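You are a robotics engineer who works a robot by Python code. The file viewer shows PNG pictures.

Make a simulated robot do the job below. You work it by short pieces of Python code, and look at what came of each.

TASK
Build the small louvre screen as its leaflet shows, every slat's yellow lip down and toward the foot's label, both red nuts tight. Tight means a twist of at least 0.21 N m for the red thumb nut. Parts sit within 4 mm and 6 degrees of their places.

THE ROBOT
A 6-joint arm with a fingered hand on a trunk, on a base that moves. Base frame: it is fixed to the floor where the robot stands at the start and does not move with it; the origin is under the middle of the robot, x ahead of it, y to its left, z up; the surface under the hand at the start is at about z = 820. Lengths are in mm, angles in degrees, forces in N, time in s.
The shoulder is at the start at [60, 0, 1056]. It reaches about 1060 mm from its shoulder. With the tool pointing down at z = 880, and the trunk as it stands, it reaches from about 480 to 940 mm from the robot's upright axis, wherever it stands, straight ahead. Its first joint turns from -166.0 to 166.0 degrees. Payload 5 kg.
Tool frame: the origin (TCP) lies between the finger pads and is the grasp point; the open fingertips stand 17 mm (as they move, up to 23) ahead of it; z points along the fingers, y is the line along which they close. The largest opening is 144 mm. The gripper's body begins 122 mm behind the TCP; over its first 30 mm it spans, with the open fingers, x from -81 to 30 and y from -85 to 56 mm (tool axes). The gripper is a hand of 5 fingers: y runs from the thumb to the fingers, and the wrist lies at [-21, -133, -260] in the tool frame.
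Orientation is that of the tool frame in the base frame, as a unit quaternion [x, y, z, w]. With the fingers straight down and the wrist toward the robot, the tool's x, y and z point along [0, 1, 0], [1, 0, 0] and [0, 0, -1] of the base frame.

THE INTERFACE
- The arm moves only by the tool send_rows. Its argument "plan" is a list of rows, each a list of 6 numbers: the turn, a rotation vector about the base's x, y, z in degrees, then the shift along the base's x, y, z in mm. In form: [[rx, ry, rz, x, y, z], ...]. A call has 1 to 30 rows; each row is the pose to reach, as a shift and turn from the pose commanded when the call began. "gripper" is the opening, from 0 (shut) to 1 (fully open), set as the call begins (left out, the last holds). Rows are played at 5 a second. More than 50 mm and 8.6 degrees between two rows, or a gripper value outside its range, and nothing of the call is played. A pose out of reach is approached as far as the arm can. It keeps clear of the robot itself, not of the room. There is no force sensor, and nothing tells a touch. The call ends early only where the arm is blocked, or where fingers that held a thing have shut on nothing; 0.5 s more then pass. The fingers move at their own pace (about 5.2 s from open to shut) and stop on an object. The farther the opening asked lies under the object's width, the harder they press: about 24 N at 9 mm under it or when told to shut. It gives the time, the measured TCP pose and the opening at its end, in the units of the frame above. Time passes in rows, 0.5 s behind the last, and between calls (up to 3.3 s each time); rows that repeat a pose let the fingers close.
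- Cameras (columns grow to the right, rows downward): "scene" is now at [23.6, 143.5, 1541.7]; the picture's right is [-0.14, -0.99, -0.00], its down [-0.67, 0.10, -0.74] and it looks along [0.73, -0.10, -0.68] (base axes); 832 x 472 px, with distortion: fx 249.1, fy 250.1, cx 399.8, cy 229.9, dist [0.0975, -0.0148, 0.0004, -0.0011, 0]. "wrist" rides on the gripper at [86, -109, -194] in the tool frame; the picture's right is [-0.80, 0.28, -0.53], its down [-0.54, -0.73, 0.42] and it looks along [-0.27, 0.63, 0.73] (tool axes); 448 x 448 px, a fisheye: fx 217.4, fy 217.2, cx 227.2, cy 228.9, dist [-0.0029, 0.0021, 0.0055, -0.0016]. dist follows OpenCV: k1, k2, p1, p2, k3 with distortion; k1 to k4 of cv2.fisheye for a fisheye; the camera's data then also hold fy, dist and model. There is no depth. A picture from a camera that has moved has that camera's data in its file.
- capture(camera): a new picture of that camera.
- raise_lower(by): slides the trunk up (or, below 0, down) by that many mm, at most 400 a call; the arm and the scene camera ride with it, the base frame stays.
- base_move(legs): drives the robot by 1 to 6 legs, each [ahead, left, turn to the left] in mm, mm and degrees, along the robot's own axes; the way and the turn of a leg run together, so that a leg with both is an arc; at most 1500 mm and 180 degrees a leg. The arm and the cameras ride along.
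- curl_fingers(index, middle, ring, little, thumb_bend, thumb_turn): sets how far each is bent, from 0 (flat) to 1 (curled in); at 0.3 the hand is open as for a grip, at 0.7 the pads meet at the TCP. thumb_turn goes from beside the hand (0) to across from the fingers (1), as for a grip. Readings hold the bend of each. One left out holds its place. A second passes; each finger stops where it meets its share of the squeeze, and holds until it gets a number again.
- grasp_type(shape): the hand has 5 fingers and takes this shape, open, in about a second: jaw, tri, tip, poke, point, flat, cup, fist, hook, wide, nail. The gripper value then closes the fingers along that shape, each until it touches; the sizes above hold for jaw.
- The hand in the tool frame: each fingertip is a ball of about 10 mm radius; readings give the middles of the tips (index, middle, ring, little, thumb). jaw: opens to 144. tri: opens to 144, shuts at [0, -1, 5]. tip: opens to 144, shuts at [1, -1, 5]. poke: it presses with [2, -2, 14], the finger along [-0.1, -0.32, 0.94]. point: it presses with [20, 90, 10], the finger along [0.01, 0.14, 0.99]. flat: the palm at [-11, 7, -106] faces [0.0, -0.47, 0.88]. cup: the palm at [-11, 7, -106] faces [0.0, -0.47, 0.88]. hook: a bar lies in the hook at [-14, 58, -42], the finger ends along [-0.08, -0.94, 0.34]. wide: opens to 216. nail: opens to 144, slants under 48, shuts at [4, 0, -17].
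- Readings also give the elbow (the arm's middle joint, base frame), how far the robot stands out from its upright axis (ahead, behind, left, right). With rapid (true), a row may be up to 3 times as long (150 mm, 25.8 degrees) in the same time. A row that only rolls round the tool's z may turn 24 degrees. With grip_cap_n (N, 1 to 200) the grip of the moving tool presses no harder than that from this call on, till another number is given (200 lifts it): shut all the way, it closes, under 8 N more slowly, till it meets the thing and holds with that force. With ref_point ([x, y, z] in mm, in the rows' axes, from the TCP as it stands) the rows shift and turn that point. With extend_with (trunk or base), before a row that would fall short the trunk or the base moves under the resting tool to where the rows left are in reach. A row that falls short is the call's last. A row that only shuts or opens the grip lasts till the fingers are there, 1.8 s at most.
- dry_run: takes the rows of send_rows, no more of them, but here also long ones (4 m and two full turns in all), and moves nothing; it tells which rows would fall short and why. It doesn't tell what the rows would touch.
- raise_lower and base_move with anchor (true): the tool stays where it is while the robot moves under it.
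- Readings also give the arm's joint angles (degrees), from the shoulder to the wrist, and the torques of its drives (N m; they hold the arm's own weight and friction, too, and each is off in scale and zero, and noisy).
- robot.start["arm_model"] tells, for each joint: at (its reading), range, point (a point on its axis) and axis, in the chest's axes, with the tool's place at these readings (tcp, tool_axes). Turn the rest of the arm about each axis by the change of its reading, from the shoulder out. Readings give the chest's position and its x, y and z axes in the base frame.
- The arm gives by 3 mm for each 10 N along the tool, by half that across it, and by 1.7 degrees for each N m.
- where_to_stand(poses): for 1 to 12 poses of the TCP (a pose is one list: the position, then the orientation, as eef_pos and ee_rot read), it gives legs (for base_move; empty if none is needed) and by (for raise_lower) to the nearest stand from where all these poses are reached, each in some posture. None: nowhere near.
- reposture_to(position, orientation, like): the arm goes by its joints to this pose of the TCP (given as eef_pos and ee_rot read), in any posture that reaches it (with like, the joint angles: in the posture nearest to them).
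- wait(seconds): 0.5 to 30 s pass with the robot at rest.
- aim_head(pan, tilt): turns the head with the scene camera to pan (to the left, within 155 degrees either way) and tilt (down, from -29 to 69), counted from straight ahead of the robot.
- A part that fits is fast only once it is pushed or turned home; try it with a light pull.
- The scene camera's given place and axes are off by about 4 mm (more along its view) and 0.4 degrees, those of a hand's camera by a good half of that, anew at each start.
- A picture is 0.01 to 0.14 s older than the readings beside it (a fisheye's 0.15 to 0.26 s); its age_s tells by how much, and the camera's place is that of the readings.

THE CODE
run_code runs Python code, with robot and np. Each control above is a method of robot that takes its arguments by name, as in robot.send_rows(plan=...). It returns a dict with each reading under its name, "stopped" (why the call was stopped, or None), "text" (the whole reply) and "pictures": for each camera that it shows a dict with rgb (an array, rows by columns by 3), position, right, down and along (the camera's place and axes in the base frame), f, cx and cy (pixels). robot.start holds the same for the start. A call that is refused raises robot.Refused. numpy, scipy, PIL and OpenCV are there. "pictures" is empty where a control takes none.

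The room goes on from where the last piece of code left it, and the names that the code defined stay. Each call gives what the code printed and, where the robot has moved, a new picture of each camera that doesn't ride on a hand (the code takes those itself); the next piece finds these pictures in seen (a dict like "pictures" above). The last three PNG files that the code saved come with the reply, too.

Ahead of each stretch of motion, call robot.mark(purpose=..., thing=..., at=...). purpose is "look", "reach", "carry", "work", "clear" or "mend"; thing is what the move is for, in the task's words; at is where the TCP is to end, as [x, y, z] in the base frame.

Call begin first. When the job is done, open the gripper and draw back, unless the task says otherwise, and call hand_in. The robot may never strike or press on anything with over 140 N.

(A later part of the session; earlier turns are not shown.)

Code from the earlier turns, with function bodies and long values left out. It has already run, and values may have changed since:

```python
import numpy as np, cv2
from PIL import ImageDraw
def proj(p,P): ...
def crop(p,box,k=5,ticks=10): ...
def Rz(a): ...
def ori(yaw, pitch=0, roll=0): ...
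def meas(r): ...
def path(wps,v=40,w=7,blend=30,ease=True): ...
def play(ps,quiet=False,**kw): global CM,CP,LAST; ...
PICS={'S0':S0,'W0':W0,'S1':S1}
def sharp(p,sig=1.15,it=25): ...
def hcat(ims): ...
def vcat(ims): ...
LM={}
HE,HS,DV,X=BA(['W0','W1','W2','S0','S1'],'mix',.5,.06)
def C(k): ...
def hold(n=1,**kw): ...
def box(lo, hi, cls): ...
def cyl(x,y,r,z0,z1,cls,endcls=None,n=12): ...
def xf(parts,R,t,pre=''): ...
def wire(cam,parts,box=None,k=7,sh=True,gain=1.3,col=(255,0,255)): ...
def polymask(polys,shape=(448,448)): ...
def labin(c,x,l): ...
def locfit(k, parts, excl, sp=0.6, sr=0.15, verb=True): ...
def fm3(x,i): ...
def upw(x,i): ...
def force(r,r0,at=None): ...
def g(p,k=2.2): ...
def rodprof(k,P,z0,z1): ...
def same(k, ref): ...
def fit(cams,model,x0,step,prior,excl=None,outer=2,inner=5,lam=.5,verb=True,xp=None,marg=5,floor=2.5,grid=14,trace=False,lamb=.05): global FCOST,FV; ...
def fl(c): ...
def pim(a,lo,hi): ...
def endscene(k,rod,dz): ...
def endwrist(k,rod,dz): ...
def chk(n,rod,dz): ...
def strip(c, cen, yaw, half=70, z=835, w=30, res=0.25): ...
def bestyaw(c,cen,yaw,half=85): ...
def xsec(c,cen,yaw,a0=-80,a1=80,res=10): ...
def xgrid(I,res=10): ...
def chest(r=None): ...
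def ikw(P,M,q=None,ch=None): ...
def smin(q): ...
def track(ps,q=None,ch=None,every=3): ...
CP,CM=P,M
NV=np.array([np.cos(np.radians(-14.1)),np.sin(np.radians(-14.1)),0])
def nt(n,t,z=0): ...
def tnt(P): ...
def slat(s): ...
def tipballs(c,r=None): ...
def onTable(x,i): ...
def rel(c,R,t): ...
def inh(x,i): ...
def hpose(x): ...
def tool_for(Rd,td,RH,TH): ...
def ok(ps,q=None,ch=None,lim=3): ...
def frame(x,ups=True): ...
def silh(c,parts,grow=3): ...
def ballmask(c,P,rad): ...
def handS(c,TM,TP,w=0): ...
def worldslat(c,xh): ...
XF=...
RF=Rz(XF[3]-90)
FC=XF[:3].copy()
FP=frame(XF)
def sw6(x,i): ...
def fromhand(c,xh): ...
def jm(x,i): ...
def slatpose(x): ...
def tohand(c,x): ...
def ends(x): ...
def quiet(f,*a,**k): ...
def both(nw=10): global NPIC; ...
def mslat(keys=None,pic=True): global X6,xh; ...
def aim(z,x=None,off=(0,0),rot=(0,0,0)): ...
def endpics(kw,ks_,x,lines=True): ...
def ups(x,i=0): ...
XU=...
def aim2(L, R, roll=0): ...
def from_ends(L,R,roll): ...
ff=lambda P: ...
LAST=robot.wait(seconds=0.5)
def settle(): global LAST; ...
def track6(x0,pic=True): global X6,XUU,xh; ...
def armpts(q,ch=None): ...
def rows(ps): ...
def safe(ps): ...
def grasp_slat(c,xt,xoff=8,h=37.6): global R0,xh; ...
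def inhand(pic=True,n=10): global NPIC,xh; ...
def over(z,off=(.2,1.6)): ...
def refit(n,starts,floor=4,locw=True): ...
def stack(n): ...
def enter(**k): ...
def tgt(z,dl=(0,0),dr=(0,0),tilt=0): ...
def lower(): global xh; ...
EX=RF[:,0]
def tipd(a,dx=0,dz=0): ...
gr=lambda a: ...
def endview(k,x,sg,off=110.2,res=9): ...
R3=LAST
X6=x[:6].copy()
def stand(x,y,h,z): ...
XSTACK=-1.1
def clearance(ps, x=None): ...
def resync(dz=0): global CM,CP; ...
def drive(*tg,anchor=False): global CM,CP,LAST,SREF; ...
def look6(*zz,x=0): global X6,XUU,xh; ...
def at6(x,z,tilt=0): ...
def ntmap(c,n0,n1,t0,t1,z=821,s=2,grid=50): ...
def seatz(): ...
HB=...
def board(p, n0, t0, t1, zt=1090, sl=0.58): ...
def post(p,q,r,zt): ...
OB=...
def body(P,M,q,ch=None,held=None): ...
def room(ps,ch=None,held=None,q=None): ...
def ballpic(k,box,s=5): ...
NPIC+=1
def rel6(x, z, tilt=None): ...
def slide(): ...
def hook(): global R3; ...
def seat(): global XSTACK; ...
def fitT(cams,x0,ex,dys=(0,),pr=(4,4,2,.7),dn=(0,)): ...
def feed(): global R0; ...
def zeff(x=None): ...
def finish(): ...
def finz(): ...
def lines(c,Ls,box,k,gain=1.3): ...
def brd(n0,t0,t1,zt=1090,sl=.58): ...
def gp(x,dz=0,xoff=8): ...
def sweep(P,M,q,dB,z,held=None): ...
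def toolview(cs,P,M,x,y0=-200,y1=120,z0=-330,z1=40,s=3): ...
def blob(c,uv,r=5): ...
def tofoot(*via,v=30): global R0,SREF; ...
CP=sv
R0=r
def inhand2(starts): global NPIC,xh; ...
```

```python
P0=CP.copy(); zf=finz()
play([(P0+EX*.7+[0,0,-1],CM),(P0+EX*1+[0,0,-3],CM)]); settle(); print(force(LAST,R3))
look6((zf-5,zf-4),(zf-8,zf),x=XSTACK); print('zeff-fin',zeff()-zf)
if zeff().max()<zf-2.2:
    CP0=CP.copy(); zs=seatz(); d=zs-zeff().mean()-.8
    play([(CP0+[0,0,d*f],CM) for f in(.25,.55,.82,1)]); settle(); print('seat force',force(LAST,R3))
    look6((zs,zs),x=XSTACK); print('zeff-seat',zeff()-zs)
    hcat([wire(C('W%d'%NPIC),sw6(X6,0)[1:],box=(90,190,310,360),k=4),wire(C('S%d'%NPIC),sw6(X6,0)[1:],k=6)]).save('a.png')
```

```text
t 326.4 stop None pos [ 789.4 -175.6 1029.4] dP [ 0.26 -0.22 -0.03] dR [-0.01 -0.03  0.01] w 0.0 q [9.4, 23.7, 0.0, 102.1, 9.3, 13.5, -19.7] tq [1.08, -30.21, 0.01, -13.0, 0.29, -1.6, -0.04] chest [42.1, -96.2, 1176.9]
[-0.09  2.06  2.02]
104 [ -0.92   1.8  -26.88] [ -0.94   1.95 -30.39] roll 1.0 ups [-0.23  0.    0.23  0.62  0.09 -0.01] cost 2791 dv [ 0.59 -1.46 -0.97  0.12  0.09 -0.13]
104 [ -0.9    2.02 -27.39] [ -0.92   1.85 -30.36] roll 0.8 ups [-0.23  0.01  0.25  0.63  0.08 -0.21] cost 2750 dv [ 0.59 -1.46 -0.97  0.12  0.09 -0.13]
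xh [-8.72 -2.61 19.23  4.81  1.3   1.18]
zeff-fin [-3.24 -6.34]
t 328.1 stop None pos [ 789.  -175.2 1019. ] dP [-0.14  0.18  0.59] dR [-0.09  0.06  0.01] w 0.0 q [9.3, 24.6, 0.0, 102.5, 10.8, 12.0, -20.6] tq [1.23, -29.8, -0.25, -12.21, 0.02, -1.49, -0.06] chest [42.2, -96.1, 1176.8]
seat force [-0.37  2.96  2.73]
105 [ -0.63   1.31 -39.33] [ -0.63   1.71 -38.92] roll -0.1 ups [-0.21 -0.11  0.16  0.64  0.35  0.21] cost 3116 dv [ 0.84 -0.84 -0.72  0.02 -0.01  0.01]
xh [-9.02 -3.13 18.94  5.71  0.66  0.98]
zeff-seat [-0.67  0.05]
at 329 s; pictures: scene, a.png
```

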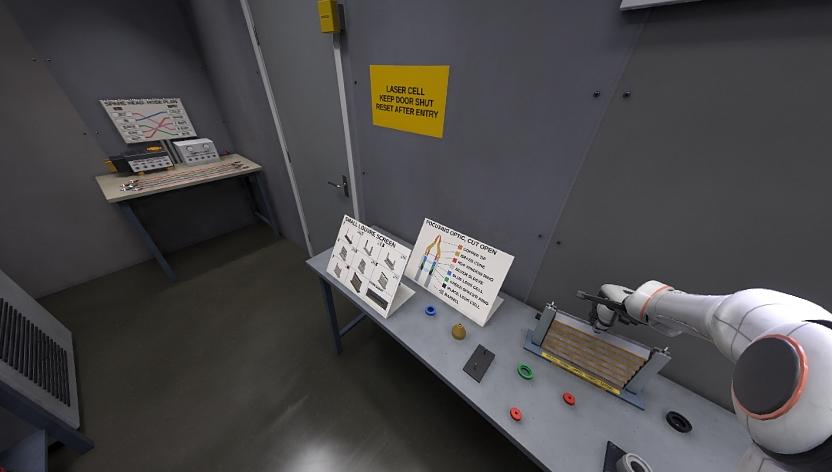

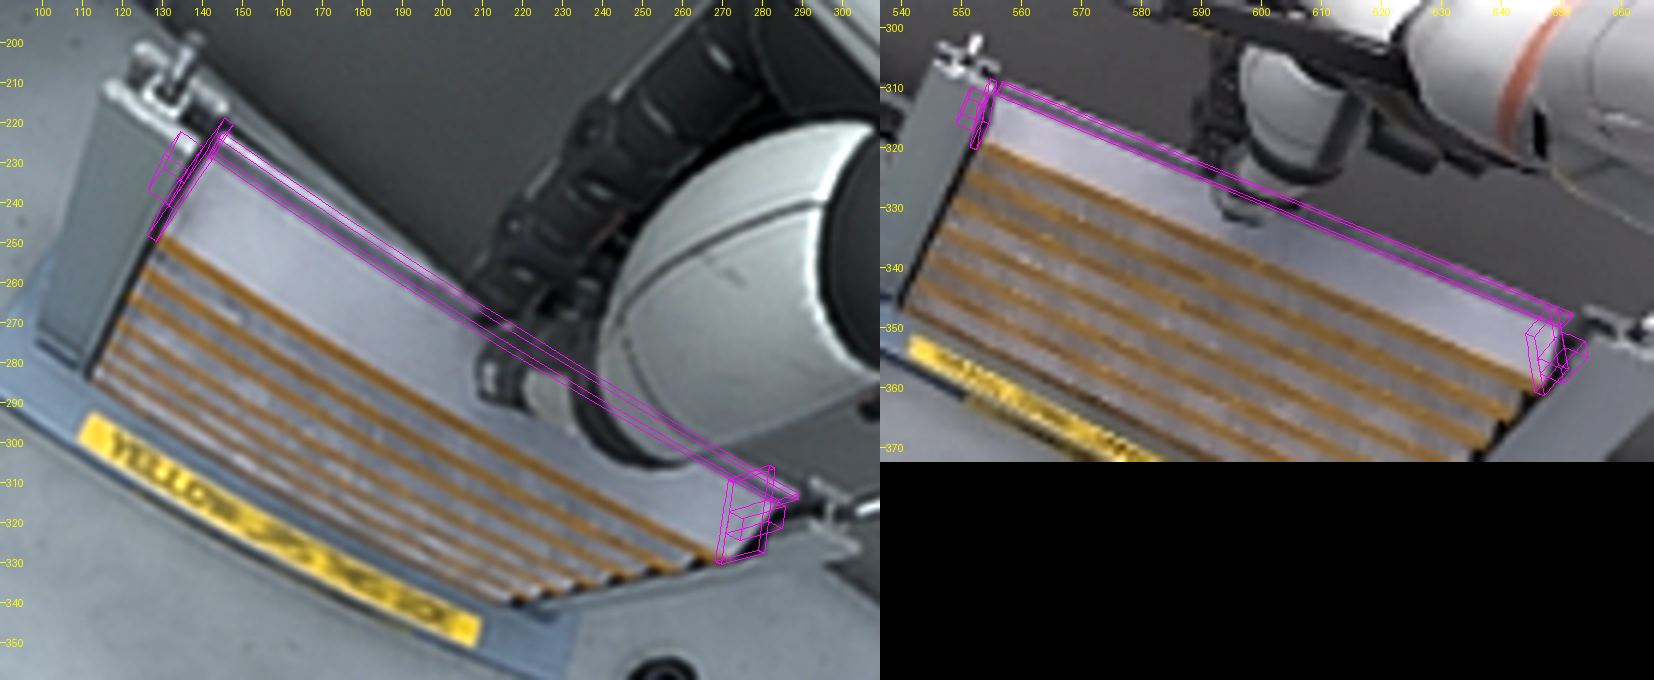

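```python
NS=7
print(XF,XU)
ims=[]
for k in('W0','W1','W7','W10','W12','W13','W20','W22','W23','W24','W25','W27','W63','W65'):
    if k not in PICS: continue
    im=ntmap(g(sharp(C(k)),1.7),870,970,-140,220,s=2,z=828); ImageDraw.Draw(im).text((30,20),k,fill=(255,0,0)); ims.append(im)
h=(len(ims)+1)//2; hcat([vcat(ims[:h]),vcat(ims[h:])]).save('a.png')
```

```text
[ 786.5  -185.63  833.49   -5.67  249.36  308.9    90.26    9.39  207.88    2.36   12.23   22.59   10.73    0.04    0.18  -33.85  201.31   15.78] [ 0.06  0.29  1.74  0.21  0.1  -0.69]
at 329 s; pictures: a.png
```

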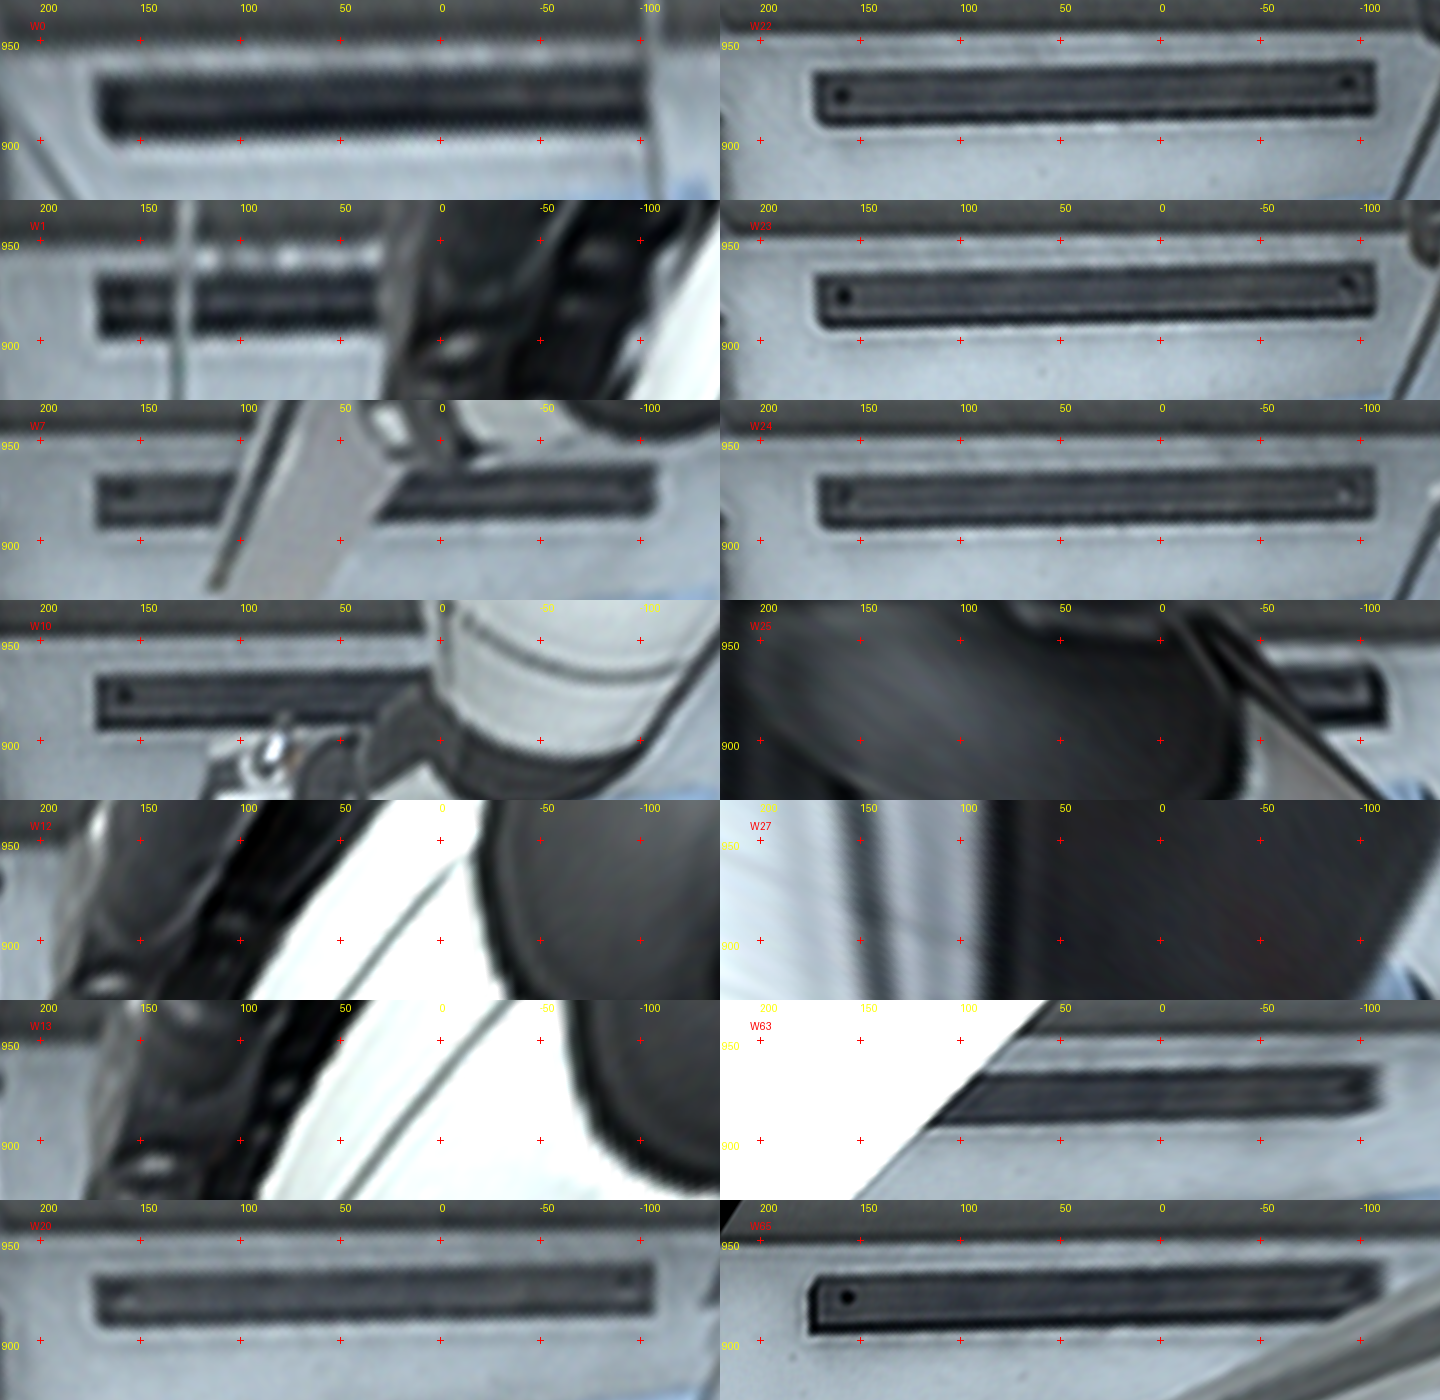

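```python
def rail(s,holes=True):
    L,W,H,S,r=s; ps=[box([-L/2,-W/2,0],[L/2,W/2,H],['re','re','rs','rs','rt','rt'])]
    if holes: ps+=[cyl(sg*S/2,0,r,H-.5,H+.05,'rh') for sg in(-1,1)]
    return ps
def railT(x,i): return xf(rail(x[4:9] if len(x)>4 else RP),Rz(x[2]-90),np.array([x[0],x[1],x[3]]))
ks=['W22','W23','W24','W20','W65','W66']; cams=[C(k) for k in ks]
def ntmask(c,pts,z=828): return polymask([proj(c,[nt(n,t,z) for n,t in pts]).round()],c['rgb'].shape[:2])
ex=[ntmask(c,[(946,200),(946,100),(946,0),(946,-140),(1000,-140),(1000,200)]) for c in cams]
for i in(4,5): ex[i]=ex[i]|ntmask(cams[i],[(870,30),(960,-150),(870,-150)])
xR,sd=fit(cams,railT,[*nt(924,33)[:2],-12.8,820,278,20,9,250,3],[.5,.5,.1,.5,.5,.5,.5,.5,.3],[3,3,1,1.5,5,3,3,3,1],excl=ex,outer=3); RP=xR[4:9].copy(); print(tnt(xR))
vcat([wire(cams[i],railT(xR,0),k=9) for i in(1,4)]).save('a.png')
def nut(s): return [cyl(0,0,s[0],0,s[1],'ns','nt',24),cyl(0,0,s[2],s[1]-.5,s[1]+.05,'nh')]
ims=[]
for n_,kk in(('nut2',('W42','W41','W52','W27','W23','W65')),('nut1',('W42','W65','W27','W12','W9','W4'))):
    row=[]
    for k in kk:
        c=C(k); u=proj(c,LM[n_]['P'])[0].astype(int); row.append(crop(g(sharp(c),1.2),(u[0]-20,u[1]-20,u[0]+20,u[1]+20),7,0))
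    ims.append(hcat(row))
vcat(ims).save('b.png')
```

```text
x [ 904.45 -194.44  -12.62  820.9   280.21   24.58    6.08  247.3     3.44] 
sd [0.06 0.07 0.01 0.15 0.14 0.1  0.2  0.42 0.33] 
last 0.05 cost 3857.9 [2.5, 2.5, 2.5, 2.5, 2.5, 2.5]
[924.57  31.76]
at 329 s; pictures: a.png, b.png
```

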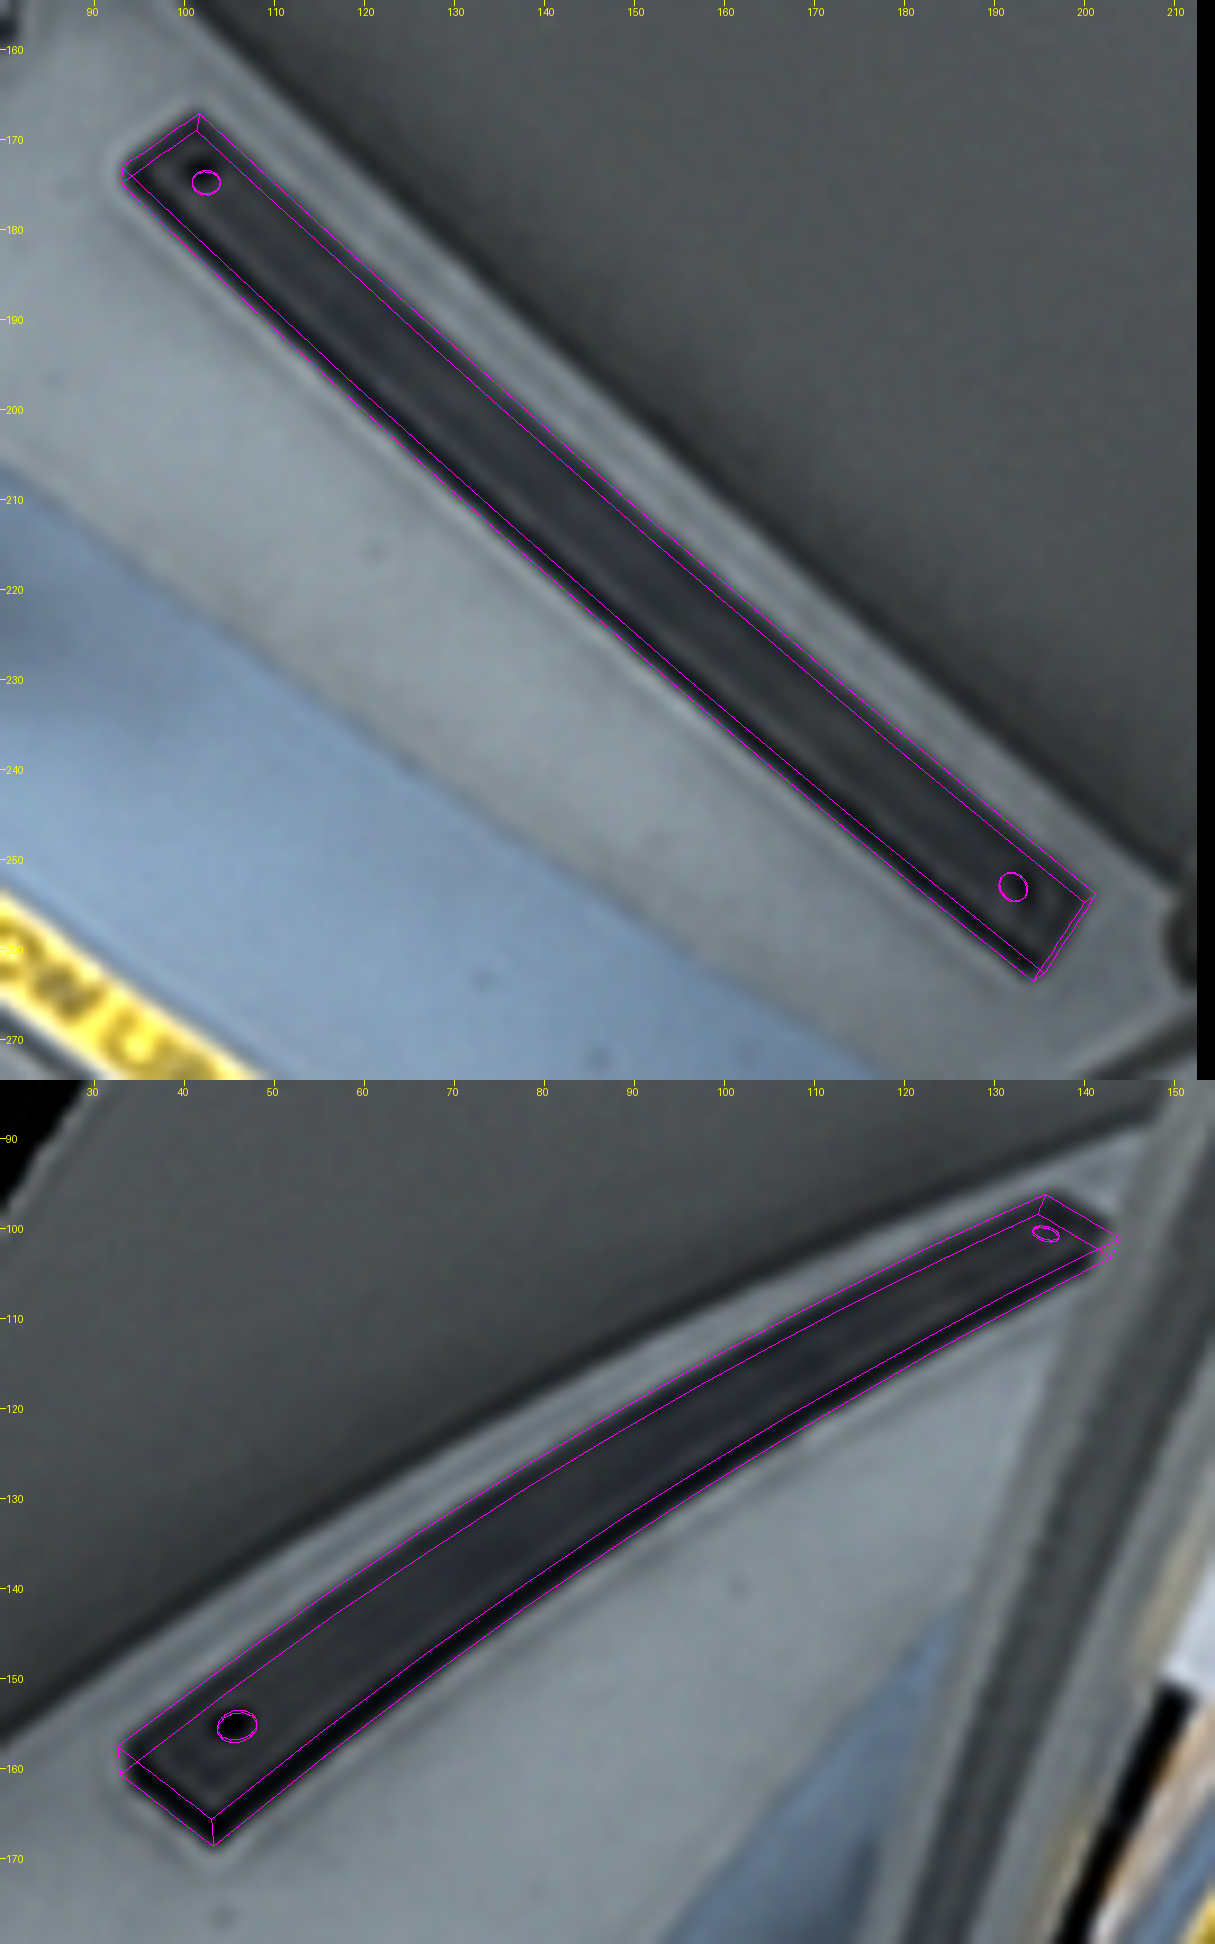

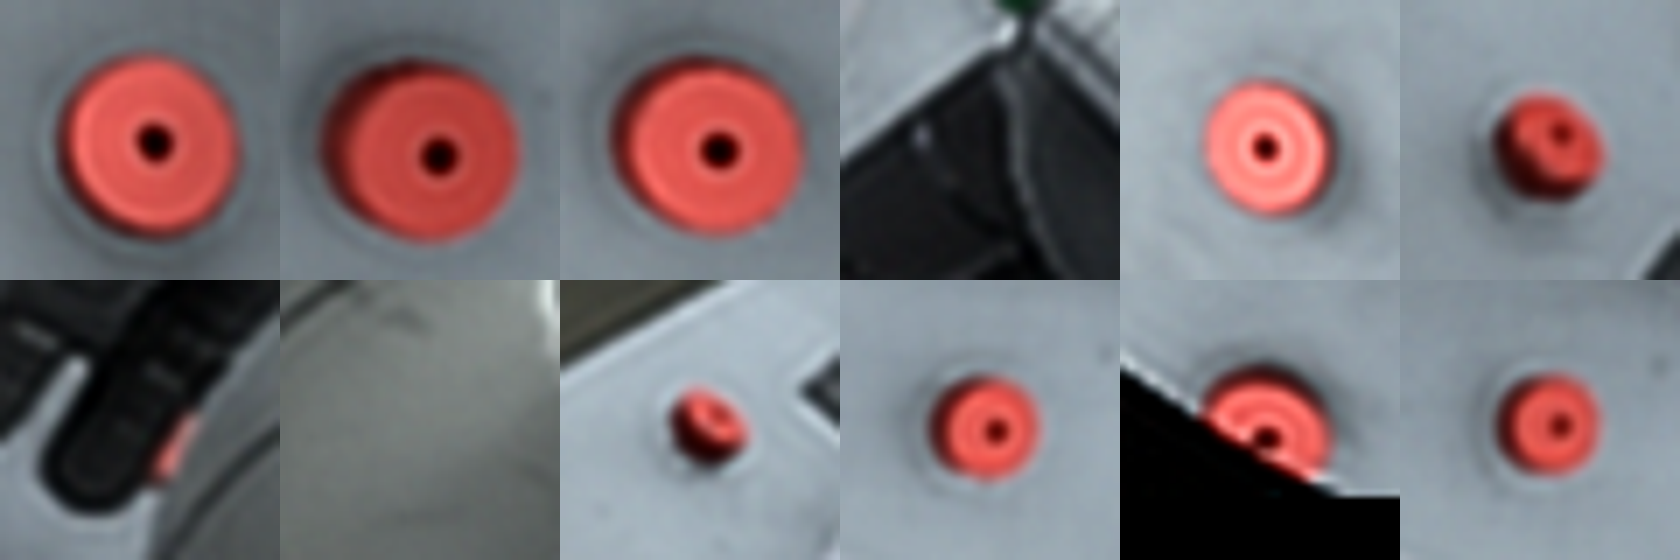

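```python
def boxd(p,R,c,h): d=np.abs((p-c)@R)-h; return np.linalg.norm(np.maximum(d,0),axis=1)+np.minimum(d.max(1),0)
OB['scr']=lambda p:boxd(p,RF,np.r_[FC[:2],920],np.array([139,18,98])); OB['foot']=lambda p:boxd(p,RF,np.r_[FC[:2],826],np.array([155,46,8]))
OB['cell']=lambda p:post(p,np.array([737,-404.]),24,845); OB['pin']=lambda p:board(p,760,-945,-520,1089); OB['wall']=lambda p:954-p[:,:2]@NV[:2]
HB[14]=(8,-45,-65,18); HB[15]=(6,-50,-105,22)
HTRI=HB.copy()
PALM=HB[[7,8,9,10,16,17,18,19,20,21,22]].copy(); PALM[7,3]=55
CURL=[(-38,36,-48,13),(-60,22,-60,13),(-36,8,-62,12),(-55,0,-72,12)]
HPOINT=np.vstack([[(20,88.6,0,10),(18,85,-23,11),(15,72,-52,12),(-13,44,-45,13),(-12,15,-55,12),(22,5,-29,12),(24,-20,-45,15),(15,-42,-72,19),(8,-50,-105,22)],CURL,PALM])
HSHUT=np.vstack([[(12,8,6,10),(-12,8,6,10),(0,-11,4,10),(12,32,-20,12),(-12,32,-20,12),(14,56,-47,13),(-13,58,-49,13),(3,-27,-26,14),(8,-42,-65,18),(6,-50,-105,22)],CURL,PALM])
Rr=Rz(xR[2]-90); HL=np.r_[xR[:2],827.5]+Rr@[-125,0,0]; HR=np.r_[xR[:2],827.5]+Rr@[125,0,0]; print(tnt(HL),tnt(HR))
def clr(H,tip,M,full=False):
    B=(H[1:,:3]-H[0,:3])@M.T+tip; o={k:(f(B)-H[1:,3]).min() for k,f in OB.items()}; o['table']=(B[:,2]-H[1:,3]-820).min()
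    return {k:round(v) for k,v in o.items() if v<80} if full else min(o.values())
for hn,H in(('point',HPOINT),):
    for nm,T in(('L',HL),('R',HR)):
        res=sorted([(clr(H,T+[0,0,10],ori(y,p,r)),y,p,r) for y in range(-134,100,10) for p in range(-40,60,6) for r in range(-48,49,6)],reverse=True)
        for a in res[:10]: print(hn,nm,np.round(a),clr(H,T+[0,0,10],ori(*a[1:]),True))
        if nm=='R':
            for y in range(-4,80,10):
                a=[r for r in res if r[1]==y][0]; print('  yaw',np.round(a),clr(H,T+[0,0,10],ori(*a[1:]),True))
```

```text
[921.34 156.72] [927.79 -93.2 ]
point L [ 21.  -4. -16. -36.] {'foc': 26, 'wall': 21, 'upL': 28, 'scr': 21, 'foot': 34, 'table': 26}
point L [ 19. -14. -16. -30.] {'foc': 27, 'wall': 19, 'upL': 31, 'scr': 24, 'foot': 39, 'table': 28}
point L [ 18.  -4. -22. -30.] {'foc': 34, 'wall': 18, 'upL': 30, 'scr': 24, 'foot': 45, 'table': 27}
point L [ 17.  -4. -10. -42.] {'foc': 24, 'wall': 24, 'upL': 24, 'scr': 17, 'foot': 23, 'table': 25}
point L [ 17. -14. -10. -36.] {'foc': 17, 'wall': 21, 'upL': 28, 'scr': 21, 'foot': 29, 'table': 27}
point L [ 16. -14. -22. -24.] {'foc': 19, 'wall': 16, 'upL': 36, 'scr': 31, 'foot': 50, 'table': 28}
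point L [ 16. -14. -22. -18.] {'foc': 27, 'wall': 16, 'upL': 29, 'scr': 23, 'foot': 51, 'table': 29}
point L [ 16.   6. -28. -36.] {'foc': 17, 'wall': 16, 'upL': 32, 'scr': 26, 'foot': 46, 'table': 25}
point L [ 16. -54. -28.   0.] {'foc': 25, 'wall': 16, 'upL': 18, 'scr': 16, 'foot': 63, 'table': 28}
point L [ 15. -24. -22.  -6.] {'foc': 32, 'wall': 16, 'upL': 17, 'scr': 15, 'foot': 55, 'table': 29}
point R [ 11.  36.  14. -12.] {'wall': 11, 'upR': 21, 'scr': 15, 'foot': 13, 'cell': 11, 'table': 13}
point R [10. 26.  8. -6.] {'wall': 17, 'upR': 19, 'scr': 14, 'foot': 10, 'cell': 24, 'table': 22}
point R [10. 26.  8.  0.] {'wall': 10, 'upR': 21, 'scr': 16, 'foot': 11, 'cell': 23, 'table': 23}
point R [ 9. 26.  2. -6.] {'wall': 9, 'upR': 15, 'scr': 12, 'foot': 18, 'cell': 34, 'table': 29}
point R [  8.  36.   8. -12.] {'wall': 8, 'upR': 22, 'scr': 15, 'foot': 16, 'cell': 19, 'table': 22}
point R [ 8. 16.  8. 24.] {'wall': 12, 'upR': 13, 'scr': 8, 'foot': 8, 'cell': 20, 'table': 18}
point R [ 8. 16.  8. 30.] {'wall': 9, 'upR': 15, 'scr': 10, 'foot': 8, 'cell': 17, 'table': 8}
point R [ 7.  6. -4. 36.] {'wall': 9, 'upR': 14, 'scr': 7, 'foot': 21, 'cell': 37, 'table': 10}
point R [  6.  -4. -16.  36.] {'wall': 6, 'upR': 10, 'scr': 7, 'foot': 34, 'cell': 41, 'table': 19}
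point R [  6.  26.   8. -12.] {'wall': 22, 'upR': 6, 'scr': 6, 'foot': 9, 'cell': 24, 'table': 22}
  yaw [  6.  -4. -16.  36.] {'wall': 6, 'upR': 10, 'scr': 7, 'foot': 34, 'cell': 41, 'table': 19}
  yaw [ 7.  6. -4. 36.] {'wall': 9, 'upR': 14, 'scr': 7, 'foot': 21, 'cell': 37, 'table': 10}
  yaw [ 8. 16.  8. 24.] {'wall': 12, 'upR': 13, 'scr': 8, 'foot': 8, 'cell': 20, 'table': 18}
  yaw [10. 26.  8. -6.] {'wall': 17, 'upR': 19, 'scr': 14, 'foot': 10, 'cell': 24, 'table': 22}
  yaw [ 11.  36.  14. -12.] {'wall': 11, 'upR': 21, 'scr': 15, 'foot': 13, 'cell': 11, 'table': 13}
  yaw [  5.  46.   8. -24.] {'wall': 5, 'upR': 14, 'scr': 7, 'foot': 22, 'cell': 19, 'table': 20}
  yaw [  4.  56.  14. -42.] {'wall': 11, 'upR': 9, 'scr': 4, 'foot': 30, 'cell': 14, 'table': 10}
  yaw [  5.  66.  14. -48.] {'wall': 5, 'upR': 19, 'scr': 15, 'foot': 31, 'cell': 30, 'table': 9}
  yaw [  2.  76.   2. -48.] {'wall': 2, 'upR': 14, 'scr': 9, 'foot': 34, 'cell': 42, 'table': 21}
at 329 s; pictures: none, as the robot has not moved
```

```python
def trail(pts,a=177):
    p=np.array(pts[0],float); d=np.array([-6.45,250]); d/=np.linalg.norm(d); out=[]
    for q in pts[1:]:
        q=np.array(q,float); n=int(np.linalg.norm(q-p)); st=(q-p)/n
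        for i in range(n):
            piv=p+a*d; p=p+st; d=piv-p; d/=np.linalg.norm(d); out.append((p.copy(),d.copy()))
    return out
def railpts(p,d): e=np.array([d[1],-d[0]]); return np.array([nt(*(p+d*s+e*w),824) for s in np.linspace(-15,265,57) for w in(-12,12)])
for pts in([(928,-93),(922,-200),(860,-330),(800,-420)],[(928,-93),(915,-200),(860,-300),(815,-390)],[(928,-93),(900,-210),(825,-380)]):
    o=trail(pts); p,d=o[-1]; print(pts,'centre',p+125*d,'yaw',-14.1-np.degrees(np.arctan2(d[0],d[1])),'tail',p+265*d,{k:round(min(OB[k](railpts(*s)).min() for s in o[::5])) for k in('wall','foot','cell')})
def tipT(T,M): return np.array(T,float)-M@HPOINT[0,:3],M
MR=ori(28,8,-6); HB=HPOINT
ps=path([(CP+[0,0,55],None),(nt(800,-160,1085),ori(10,6)),tipT(nt(890,-220,990),MR)],v=40,w=8)+[tipT(nt(n,t,z),M) for n,t,z,M in((905,-175,920,MR),(920,-125,870,MR),(928,-93,850,MR),(928,-93,837,MR),(921,-150,837,ori(20,5,-4)),(915,-200,837,ori(12,3,-2)),(888,-250,837,ori(2,2,0)),(860,-300,837,ori(-8,2,0)),(838,-345,837,ori(-16,2,0)),(815,-390,837,ori(-24,2,0)))]
for z in(1177,1080,1000):
    print('chest',z); qs=track(ps,ch=stand(41,-97,.4,z),q=None,every=0); print(np.round([qs[i] for i in(0,5,-10,-8,-6,-4,-2,-1)]),round(min(smin(q) for q in qs)))
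for P,M in ps[-9:]: print(clr(HPOINT,P+M@HPOINT[0,:3],M,True))
```

```text
[(928, -93), (922, -200), (860, -330), (800, -420)] centre [ 849.02 -305.01] yaw -37.18734040193536 tail [ 903.92 -176.22] {'wall': 11, 'foot': 20, 'cell': 33}
[(928, -93), (915, -200), (860, -300), (815, -390)] centre [ 857.4  -272.41] yaw -33.926771671034274 tail [ 904.88 -140.71] {'wall': 11, 'foot': 14, 'cell': 26}
[(928, -93), (900, -210), (825, -380)] centre [ 862.49 -260.76] yaw -31.55458627484026 tail [ 904.49 -127.2 ] {'wall': 14, 'foot': 11, 'cell': 26}
chest 1177
[[  10.   23.    0.  102.    8.   14.  -19.]
 [  29.   23.    0.   95.   36.   40.  -79.]
 [  40.   55.    0.   70.   43.   56. -123.]
 [  33.   60.    0.   71.   54.   46. -125.]
 [  36.   59.    0.   73.   52.   42. -117.]
 [  42.   54.    0.   82.   54.   34. -105.]
 [  47.   48.    0.   94.   74.   22. -109.]
 [  50.   46.    0.   97.   83.   18. -112.]] 21
chest 1080
[[  10.   17.    0.   96.   -1.   28.  -17.]
 [  29.   19.    0.   87.   23.   50.  -70.]
 [  40.   47.    0.   69.   36.   61. -116.]
 [  33.   51.    0.   73.   45.   50. -116.]
 [  36.   50.    0.   75.   42.   46. -108.]
 [  42.   44.    0.   83.   42.   39.  -93.]
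 [  47.   37.    0.   95.   51.   26.  -86.]
 [  50.   36.    0.   98.   53.   21.  -82.]] 28
chest 1000
[[  10.   14.    0.   88.   -6.   41.  -18.]
 [  29.   18.    0.   77.   14.   61.  -65.]
 [  40.   43.    0.   65.   29.   68. -110.]
 [  33.   45.    0.   72.   37.   55. -109.]
 [  36.   44.    0.   73.   34.   52. -100.]
 [  42.   38.    0.   81.   32.   45.  -84.]
 [  47.   30.    0.   94.   35.   33.  -73.]
 [  50.   28.    0.   97.   34.   28.  -66.]] 38
{'wall': 21, 'upR': 36, 'scr': 31, 'foot': 55, 'cell': 38, 'table': 55}
{'wall': 13, 'upR': 22, 'scr': 16, 'foot': 23, 'cell': 31, 'table': 35}
{'wall': 13, 'upR': 22, 'scr': 16, 'foot': 11, 'cell': 22, 'table': 22}
{'wall': 26, 'upR': 51, 'scr': 47, 'foot': 40, 'cell': 8, 'table': 26}
{'wall': 32, 'foot': 70, 'cell': 7, 'table': 29}
{'wall': 59, 'cell': 28, 'table': 29}
{'cell': 66, 'table': 29}
{'table': 29}
{'pin': 72, 'table': 29}
at 329 s; pictures: none, as the robot has not moved
```

```python
HB=HTRI
ps=path([(CP+[0,0,55],None),(nt(800,-160,1085),ori(10,6)),tipT(nt(885,-215,960),MR)],v=40,w=8); room(ps[1:]); safe(ps)
robot.mark(purpose='clear',thing='slat',at=list(CP+[0,0,55]))
hold(1,gripper=0.15)
robot.mark(purpose='reach',thing='top rail',at=list(tipT(nt(928,-93,837),MR)[0]))
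play(ps); r=robot.grasp_type(shape='point'); LAST=r; print(r['text']); settle(); print(LAST['fingertips'],LAST['bend'],LAST['width']); HB=HPOINT
kw,ks_=both(12); c=C(kw)
hcat([wire(c,railT(xR,0),box=(100,100,400,400),k=3,gain=1.5),ballpic(ks_,(620,280,800,460),5)]).save('a.png')
```

```text
{'wall': (56, 10, 10), 'upL': (98, 0, 0), 'upR': (24, 3, 1), 'scr': (34, 0, 2), 'cell': (98, 10, 0)}
plan n 12 err 0.0 smin 22 dq 20 margin 45 end [  44.   51.    0.   70.   39.   61. -124.]
t 330.2 stop None pos [ 788.5 -175.  1017.4] dP [-0.64  0.38 -1.01] dR [-0.09  0.06  0.09] w 22.4 q [9.3, 24.7, 0.0, 102.5, 11.0, 12.0, -20.8] tq [0.36, -30.82, 0.16, -14.25, 0.4, -1.82, 0.23] chest [41.9, -96.3, 1176.9]
t 333.2 stop None pos [ 737.9 -486.3  949.6] dP [-0.53 -2.29 -0.23] dR [ 0.08 -0.37 -0.04] w 22.4 q [44.0, 51.2, 0.0, 70.1, 39.2, 60.9, -124.0] tq [-0.06, -39.12, -0.15, -12.88, 2.21, 1.25, 0.24] chest [41.6, -98.2, 1176.3]
time_s: 334.8
eef_pos: [737.1, -486.2, 950.0]
ee_rot: [0.511, 0.855, 0.033, 0.082]
width: 0.0
shape: point
bend: [0.26, 0.97, 0.99, 0.97, 1.0, 0.65]
fingertips: [[19.8, 93.0, -2.0], [-14.2, -11.9, -74.2], [-34.9, -14.3, -85.5], [-52.8, -15.1, -90.5], [25.0, 46.7, -38.0]]
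joint angles: [44.0, 50.8, 0.0, 70.6, 39.4, 60.6, -124.0]
joint torques: [-0.03, -37.5, 0.15, -13.56, 2.26, 1.5, 0.2]
elbow: [315.3, -304.5, 1370.6]
trunk travel left (down, up): [-586.0, 4.0]
robot x, y, heading: [43.3, -98.2, 0.4]
stands out: [783.0, 319.0, 319.0, 525.0]
chest position: [41.5, -98.2, 1176.3]
chest axes: [[1.0, 0.0046, -0.0012], [-0.0046, 1.0, 0.001], [0.0012, -0.001, 1.0]]
head pan, tilt: [28.1, 32.9]
[[19.2, 88.5, -0.4], [-14.3, -10.6, -82.8], [-35.6, -14.0, -89.0], [-52.0, -13.6, -95.2], [25.6, 44.1, -37.5]] [0.28, 1.0, 1.0, 1.0, 0.99, 0.87] 136.2
at 335 s; pictures: scene, a.png
```

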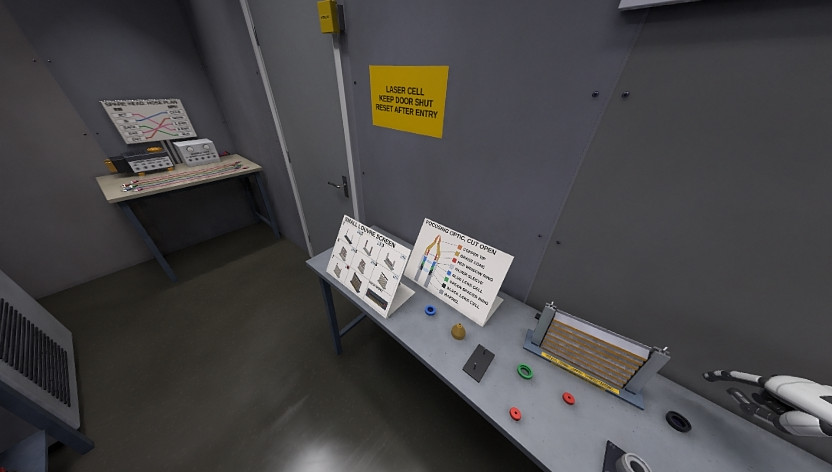

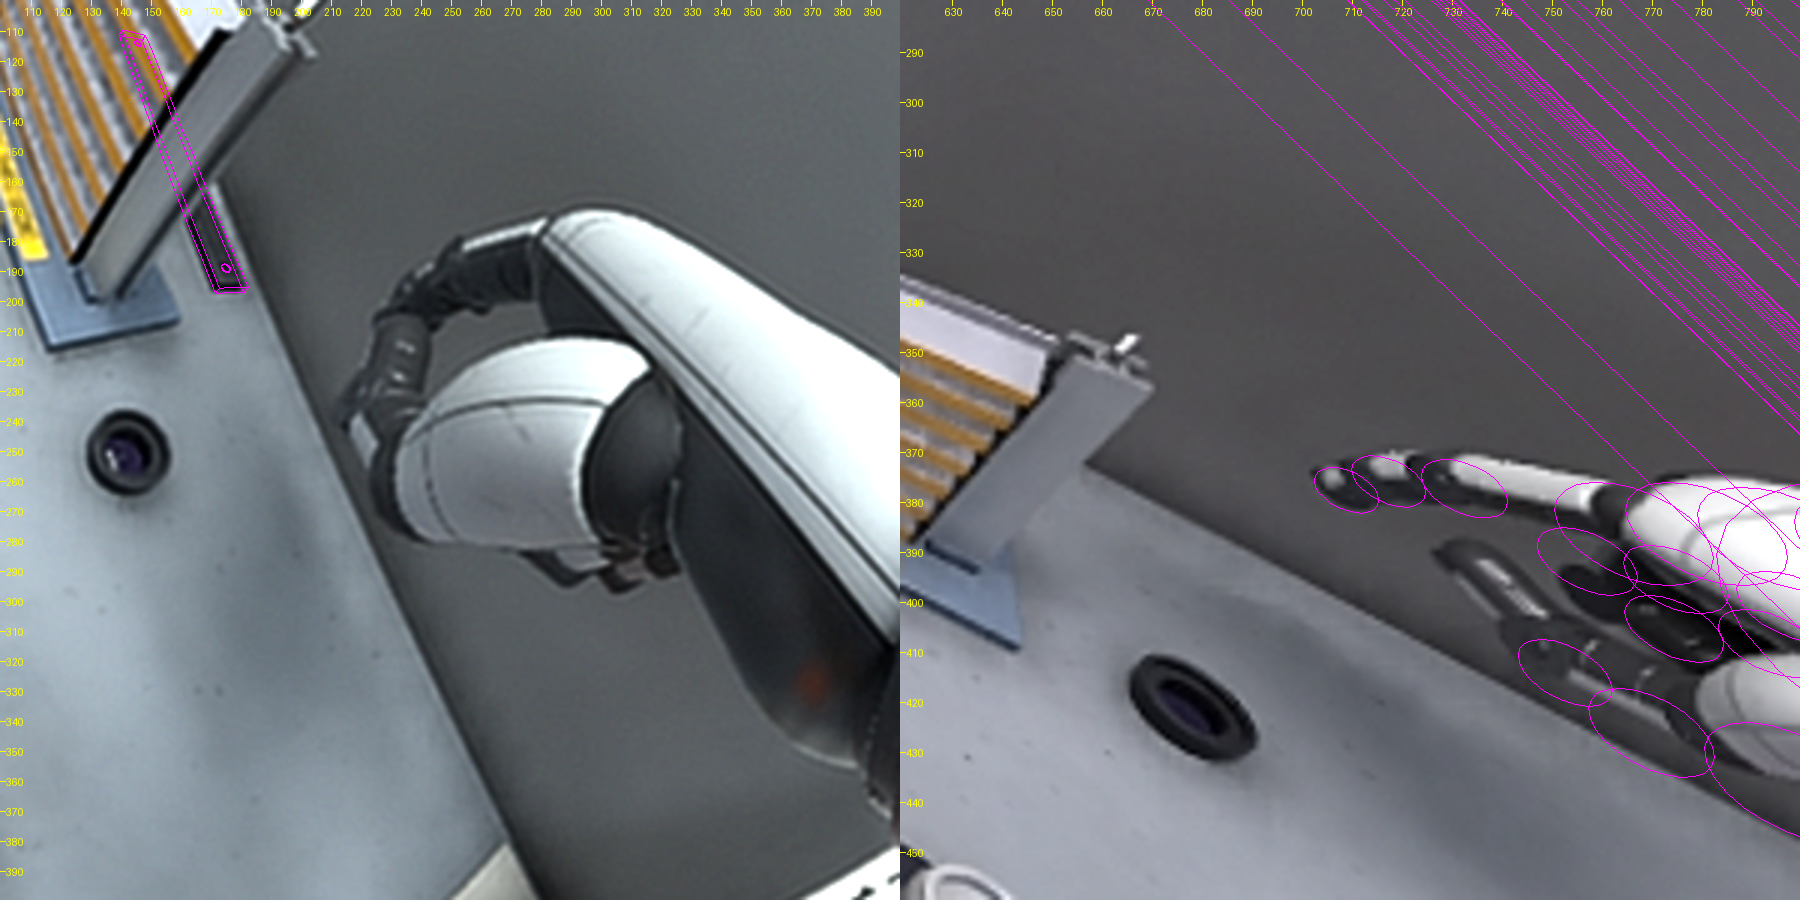

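```python
def cell(x,i): return [cyl(x[0],x[1],x[2],820,x[3],'cs','ct',20),cyl(x[0],x[1],x[2]*.68,x[3]-1,x[3]+.05,'ci',None,16)]
xc,sd=fit([c,C(ks_),C('W52'),C('S56')],cell,[737,-404,21,840],[.5,.5,.5,.5],[3,3,3,6])
OB['cell']=lambda p:post(p,xc[:2],xc[2]+1,xc[3]+1)
HPOINT=np.vstack([[(19.2,88.5,-.4,10)],HPOINT[1:5],[(21,10,-33,12),(18,-15,-48,15),(12,-40,-75,18)],HPOINT[8:],[(25,44,-37,11)]]); HB=HPOINT
ps=path([tipT(nt(912,-150,895),MR),tipT(nt(926,-95,850),MR)],v=16,blend=15)
for P,M in ps[-4:]: print(clr(HPOINT,P+M@HPOINT[0,:3],M,True))
play(safe(ps)); settle(); R0=LAST; print(LAST['fingertips'])
kw,ks_=both(12); c=C(kw); print(c['TP'],DV.get(kw),tnt(tipballs(c)[0]),tipballs(c)[0])
hcat([wire(c,railT(xR,0)+FP[:1],box=(130,130,290,290),k=6,gain=1.8),ballpic(ks_,(600,320,760,480),5)]).save('a.png')
```

```text
x [ 737.24 -404.44   20.95  838.14] 
sd [0.08 0.06 0.05 0.12] 
last 0.1 cost 1514.3 [3.7, 3.8, 4.1, 4.0]
{'wall': 23, 'upR': 33, 'scr': 28, 'foot': 59, 'cell': 52, 'table': 62}
{'wall': 20, 'upR': 27, 'scr': 20, 'foot': 45, 'cell': 45, 'table': 53}
{'wall': 17, 'upR': 22, 'scr': 15, 'foot': 31, 'cell': 40, 'table': 43}
{'wall': 16, 'upR': 21, 'scr': 14, 'foot': 26, 'cell': 40, 'table': 39}
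plan n 12 err 0.0 smin 50 dq 2 margin 47 end [  33.   60.    0.   72.   54.   46. -125.]
t 338.0 stop None pos [ 806.2 -377.3  838.8] dP [-1.02 -0.42 -0.56] dR [-0.06 -0.15 -0.05] w 136.2 q [33.0, 59.6, 0.0, 72.1, 55.0, 45.6, -126.1] tq [0.48, -40.38, -0.01, -12.51, 1.83, 1.41, 0.32] chest [42.0, -97.8, 1176.3]
[[19.2, 88.5, -0.4], [-14.3, -10.6, -82.8], [-35.6, -14.0, -89.0], [-52.0, -13.6, -95.2], [25.6, 44.1, -37.5]]
[ 807.07 -376.68  838.97] None [925.89 -94.93] [ 874.87 -317.63  849.82]
at 339 s; pictures: scene, a.png
```

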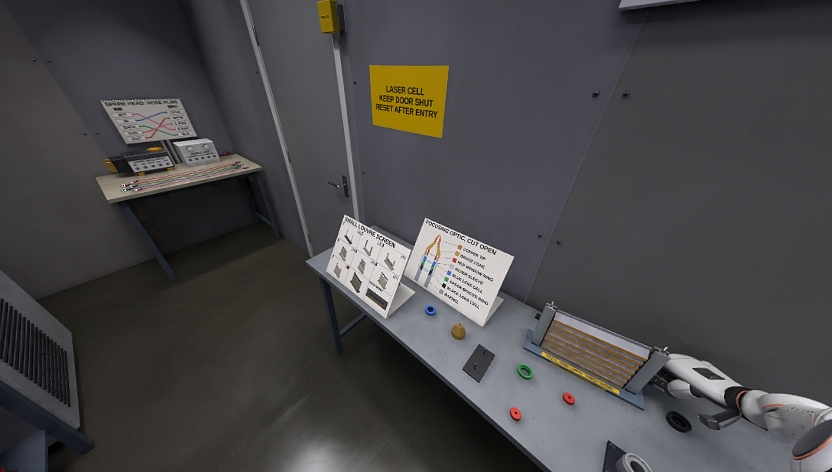

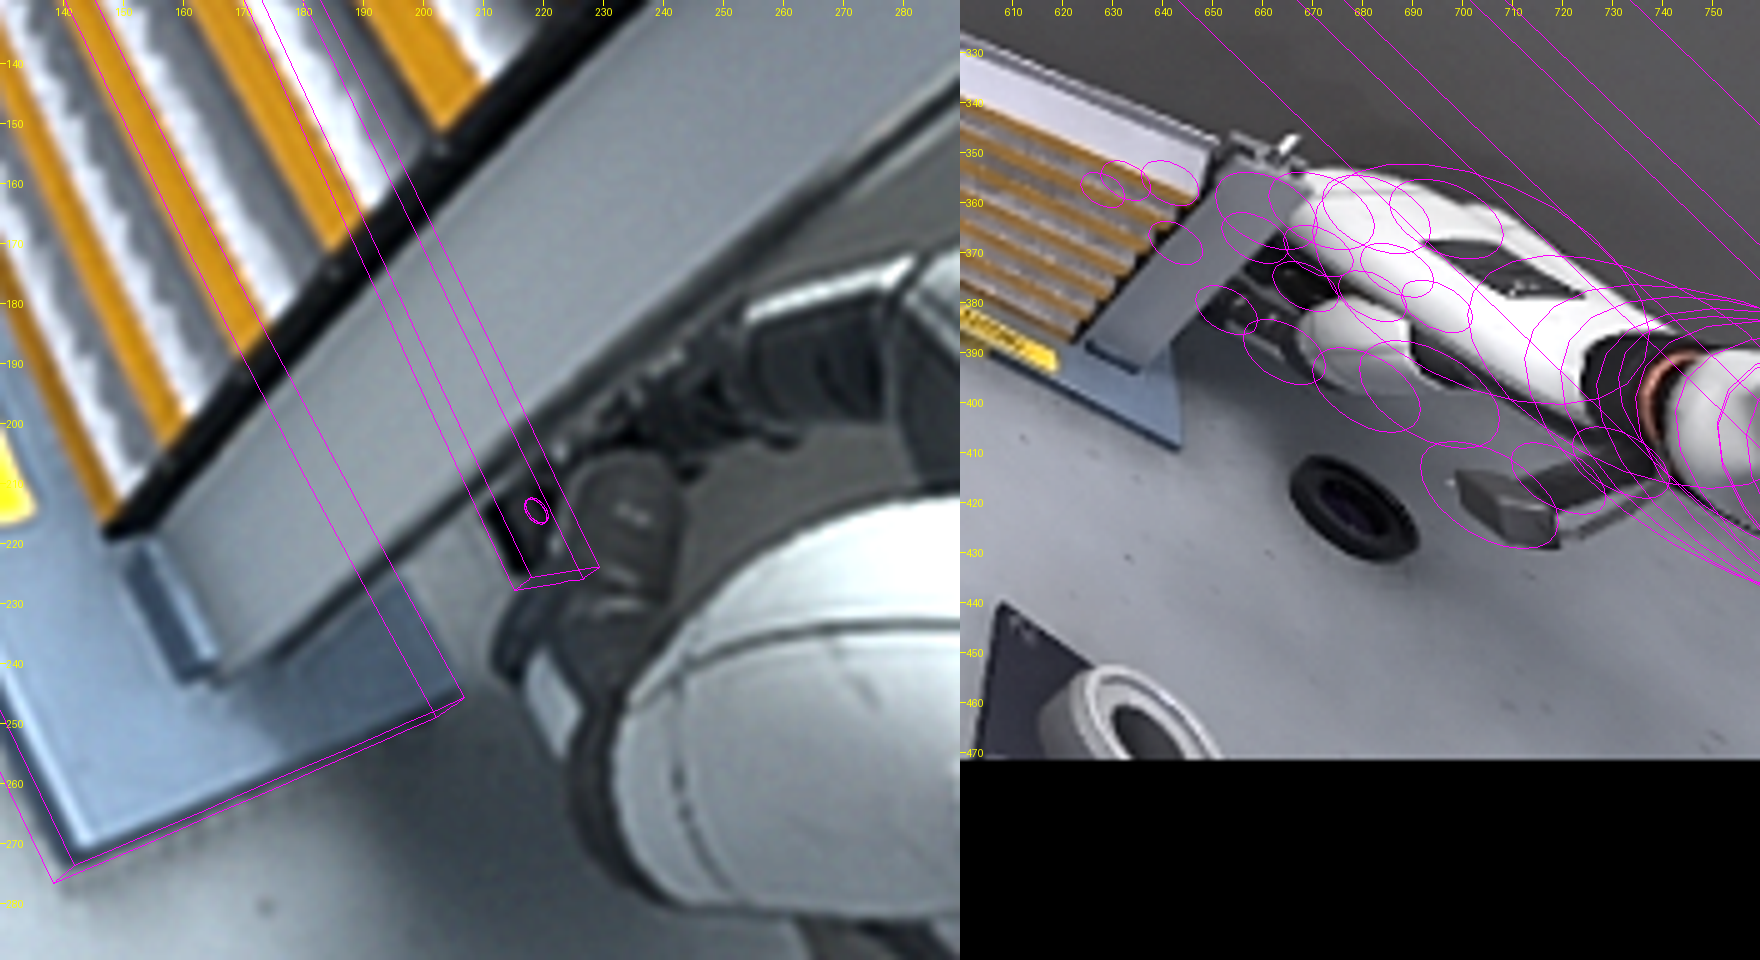

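```python
robot.mark(purpose='work',thing='top rail',at=list(tipT(nt(800,-420,834),ori(-24,2))[0]))
play([tipT(nt(927.5,-92,z),MR) for z in(845,840,836,833)]); settle(); F=force(LAST,R0,at=nt(928,-92,828)); P,M=meas(LAST); tp=P+M@LAST['fingertips'][0]; print(F,LAST['fingertips'][0],tnt(tp),tp[2])
ZD=833
if 2<F[2]<10:
    play(path([tipT(nt(925,-142,ZD),ori(22,5,-4))],v=10)); settle(); P,M=meas(LAST); tp=P+M@LAST['fingertips'][0]; print(force(LAST,R0,at=tp),LAST['fingertips'][0],tnt(tp),tp[2])
    kw,ks_=both(12); c=C(kw); x1=xR.copy(); x1[:2]+=nt(-1.5,-50)[:2]
    hcat([wire(c,railT(x1,0),box=(150,130,290,270),k=6,gain=2.2),crop(g(sharp(c),2.2),(150,130,290,270),6)]).save('a.png')
```

```text
t 339.6 stop None pos [ 809.7 -376.3  824.8] dP [ 0.3  -1.97  2.44] dR [ 0.55 -0.91  0.01] w 0.0 q [33.0, 61.4, 0.0, 71.2, 57.3, 45.7, -128.4] tq [-1.41, -34.82, 0.13, -9.72, 1.11, 0.94, 0.18] chest [41.3, -97.9, 1176.4]
[-1.27 -1.12  5.51] [19.8, 89.7, -0.1] [928.82 -92.48] 837.2143227006009
t 342.2 stop None pos [ 787.1 -416.2  825.4] dP [-1.11 -1.84 -0.85] dR [ 0.01 -0.25  0.13] w 0.0 q [35.3, 60.8, 0.0, 70.4, 50.4, 43.5, -117.3] tq [0.04, -40.01, -0.07, -12.25, 1.69, 1.16, 0.28] chest [41.9, -98.0, 1176.3]
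[-0.01  0.28  0.23] [19.9, 88.5, 0.1] [ 924.26 -140.99] 830.8399805546719
at 343 s; pictures: scene, a.png
```

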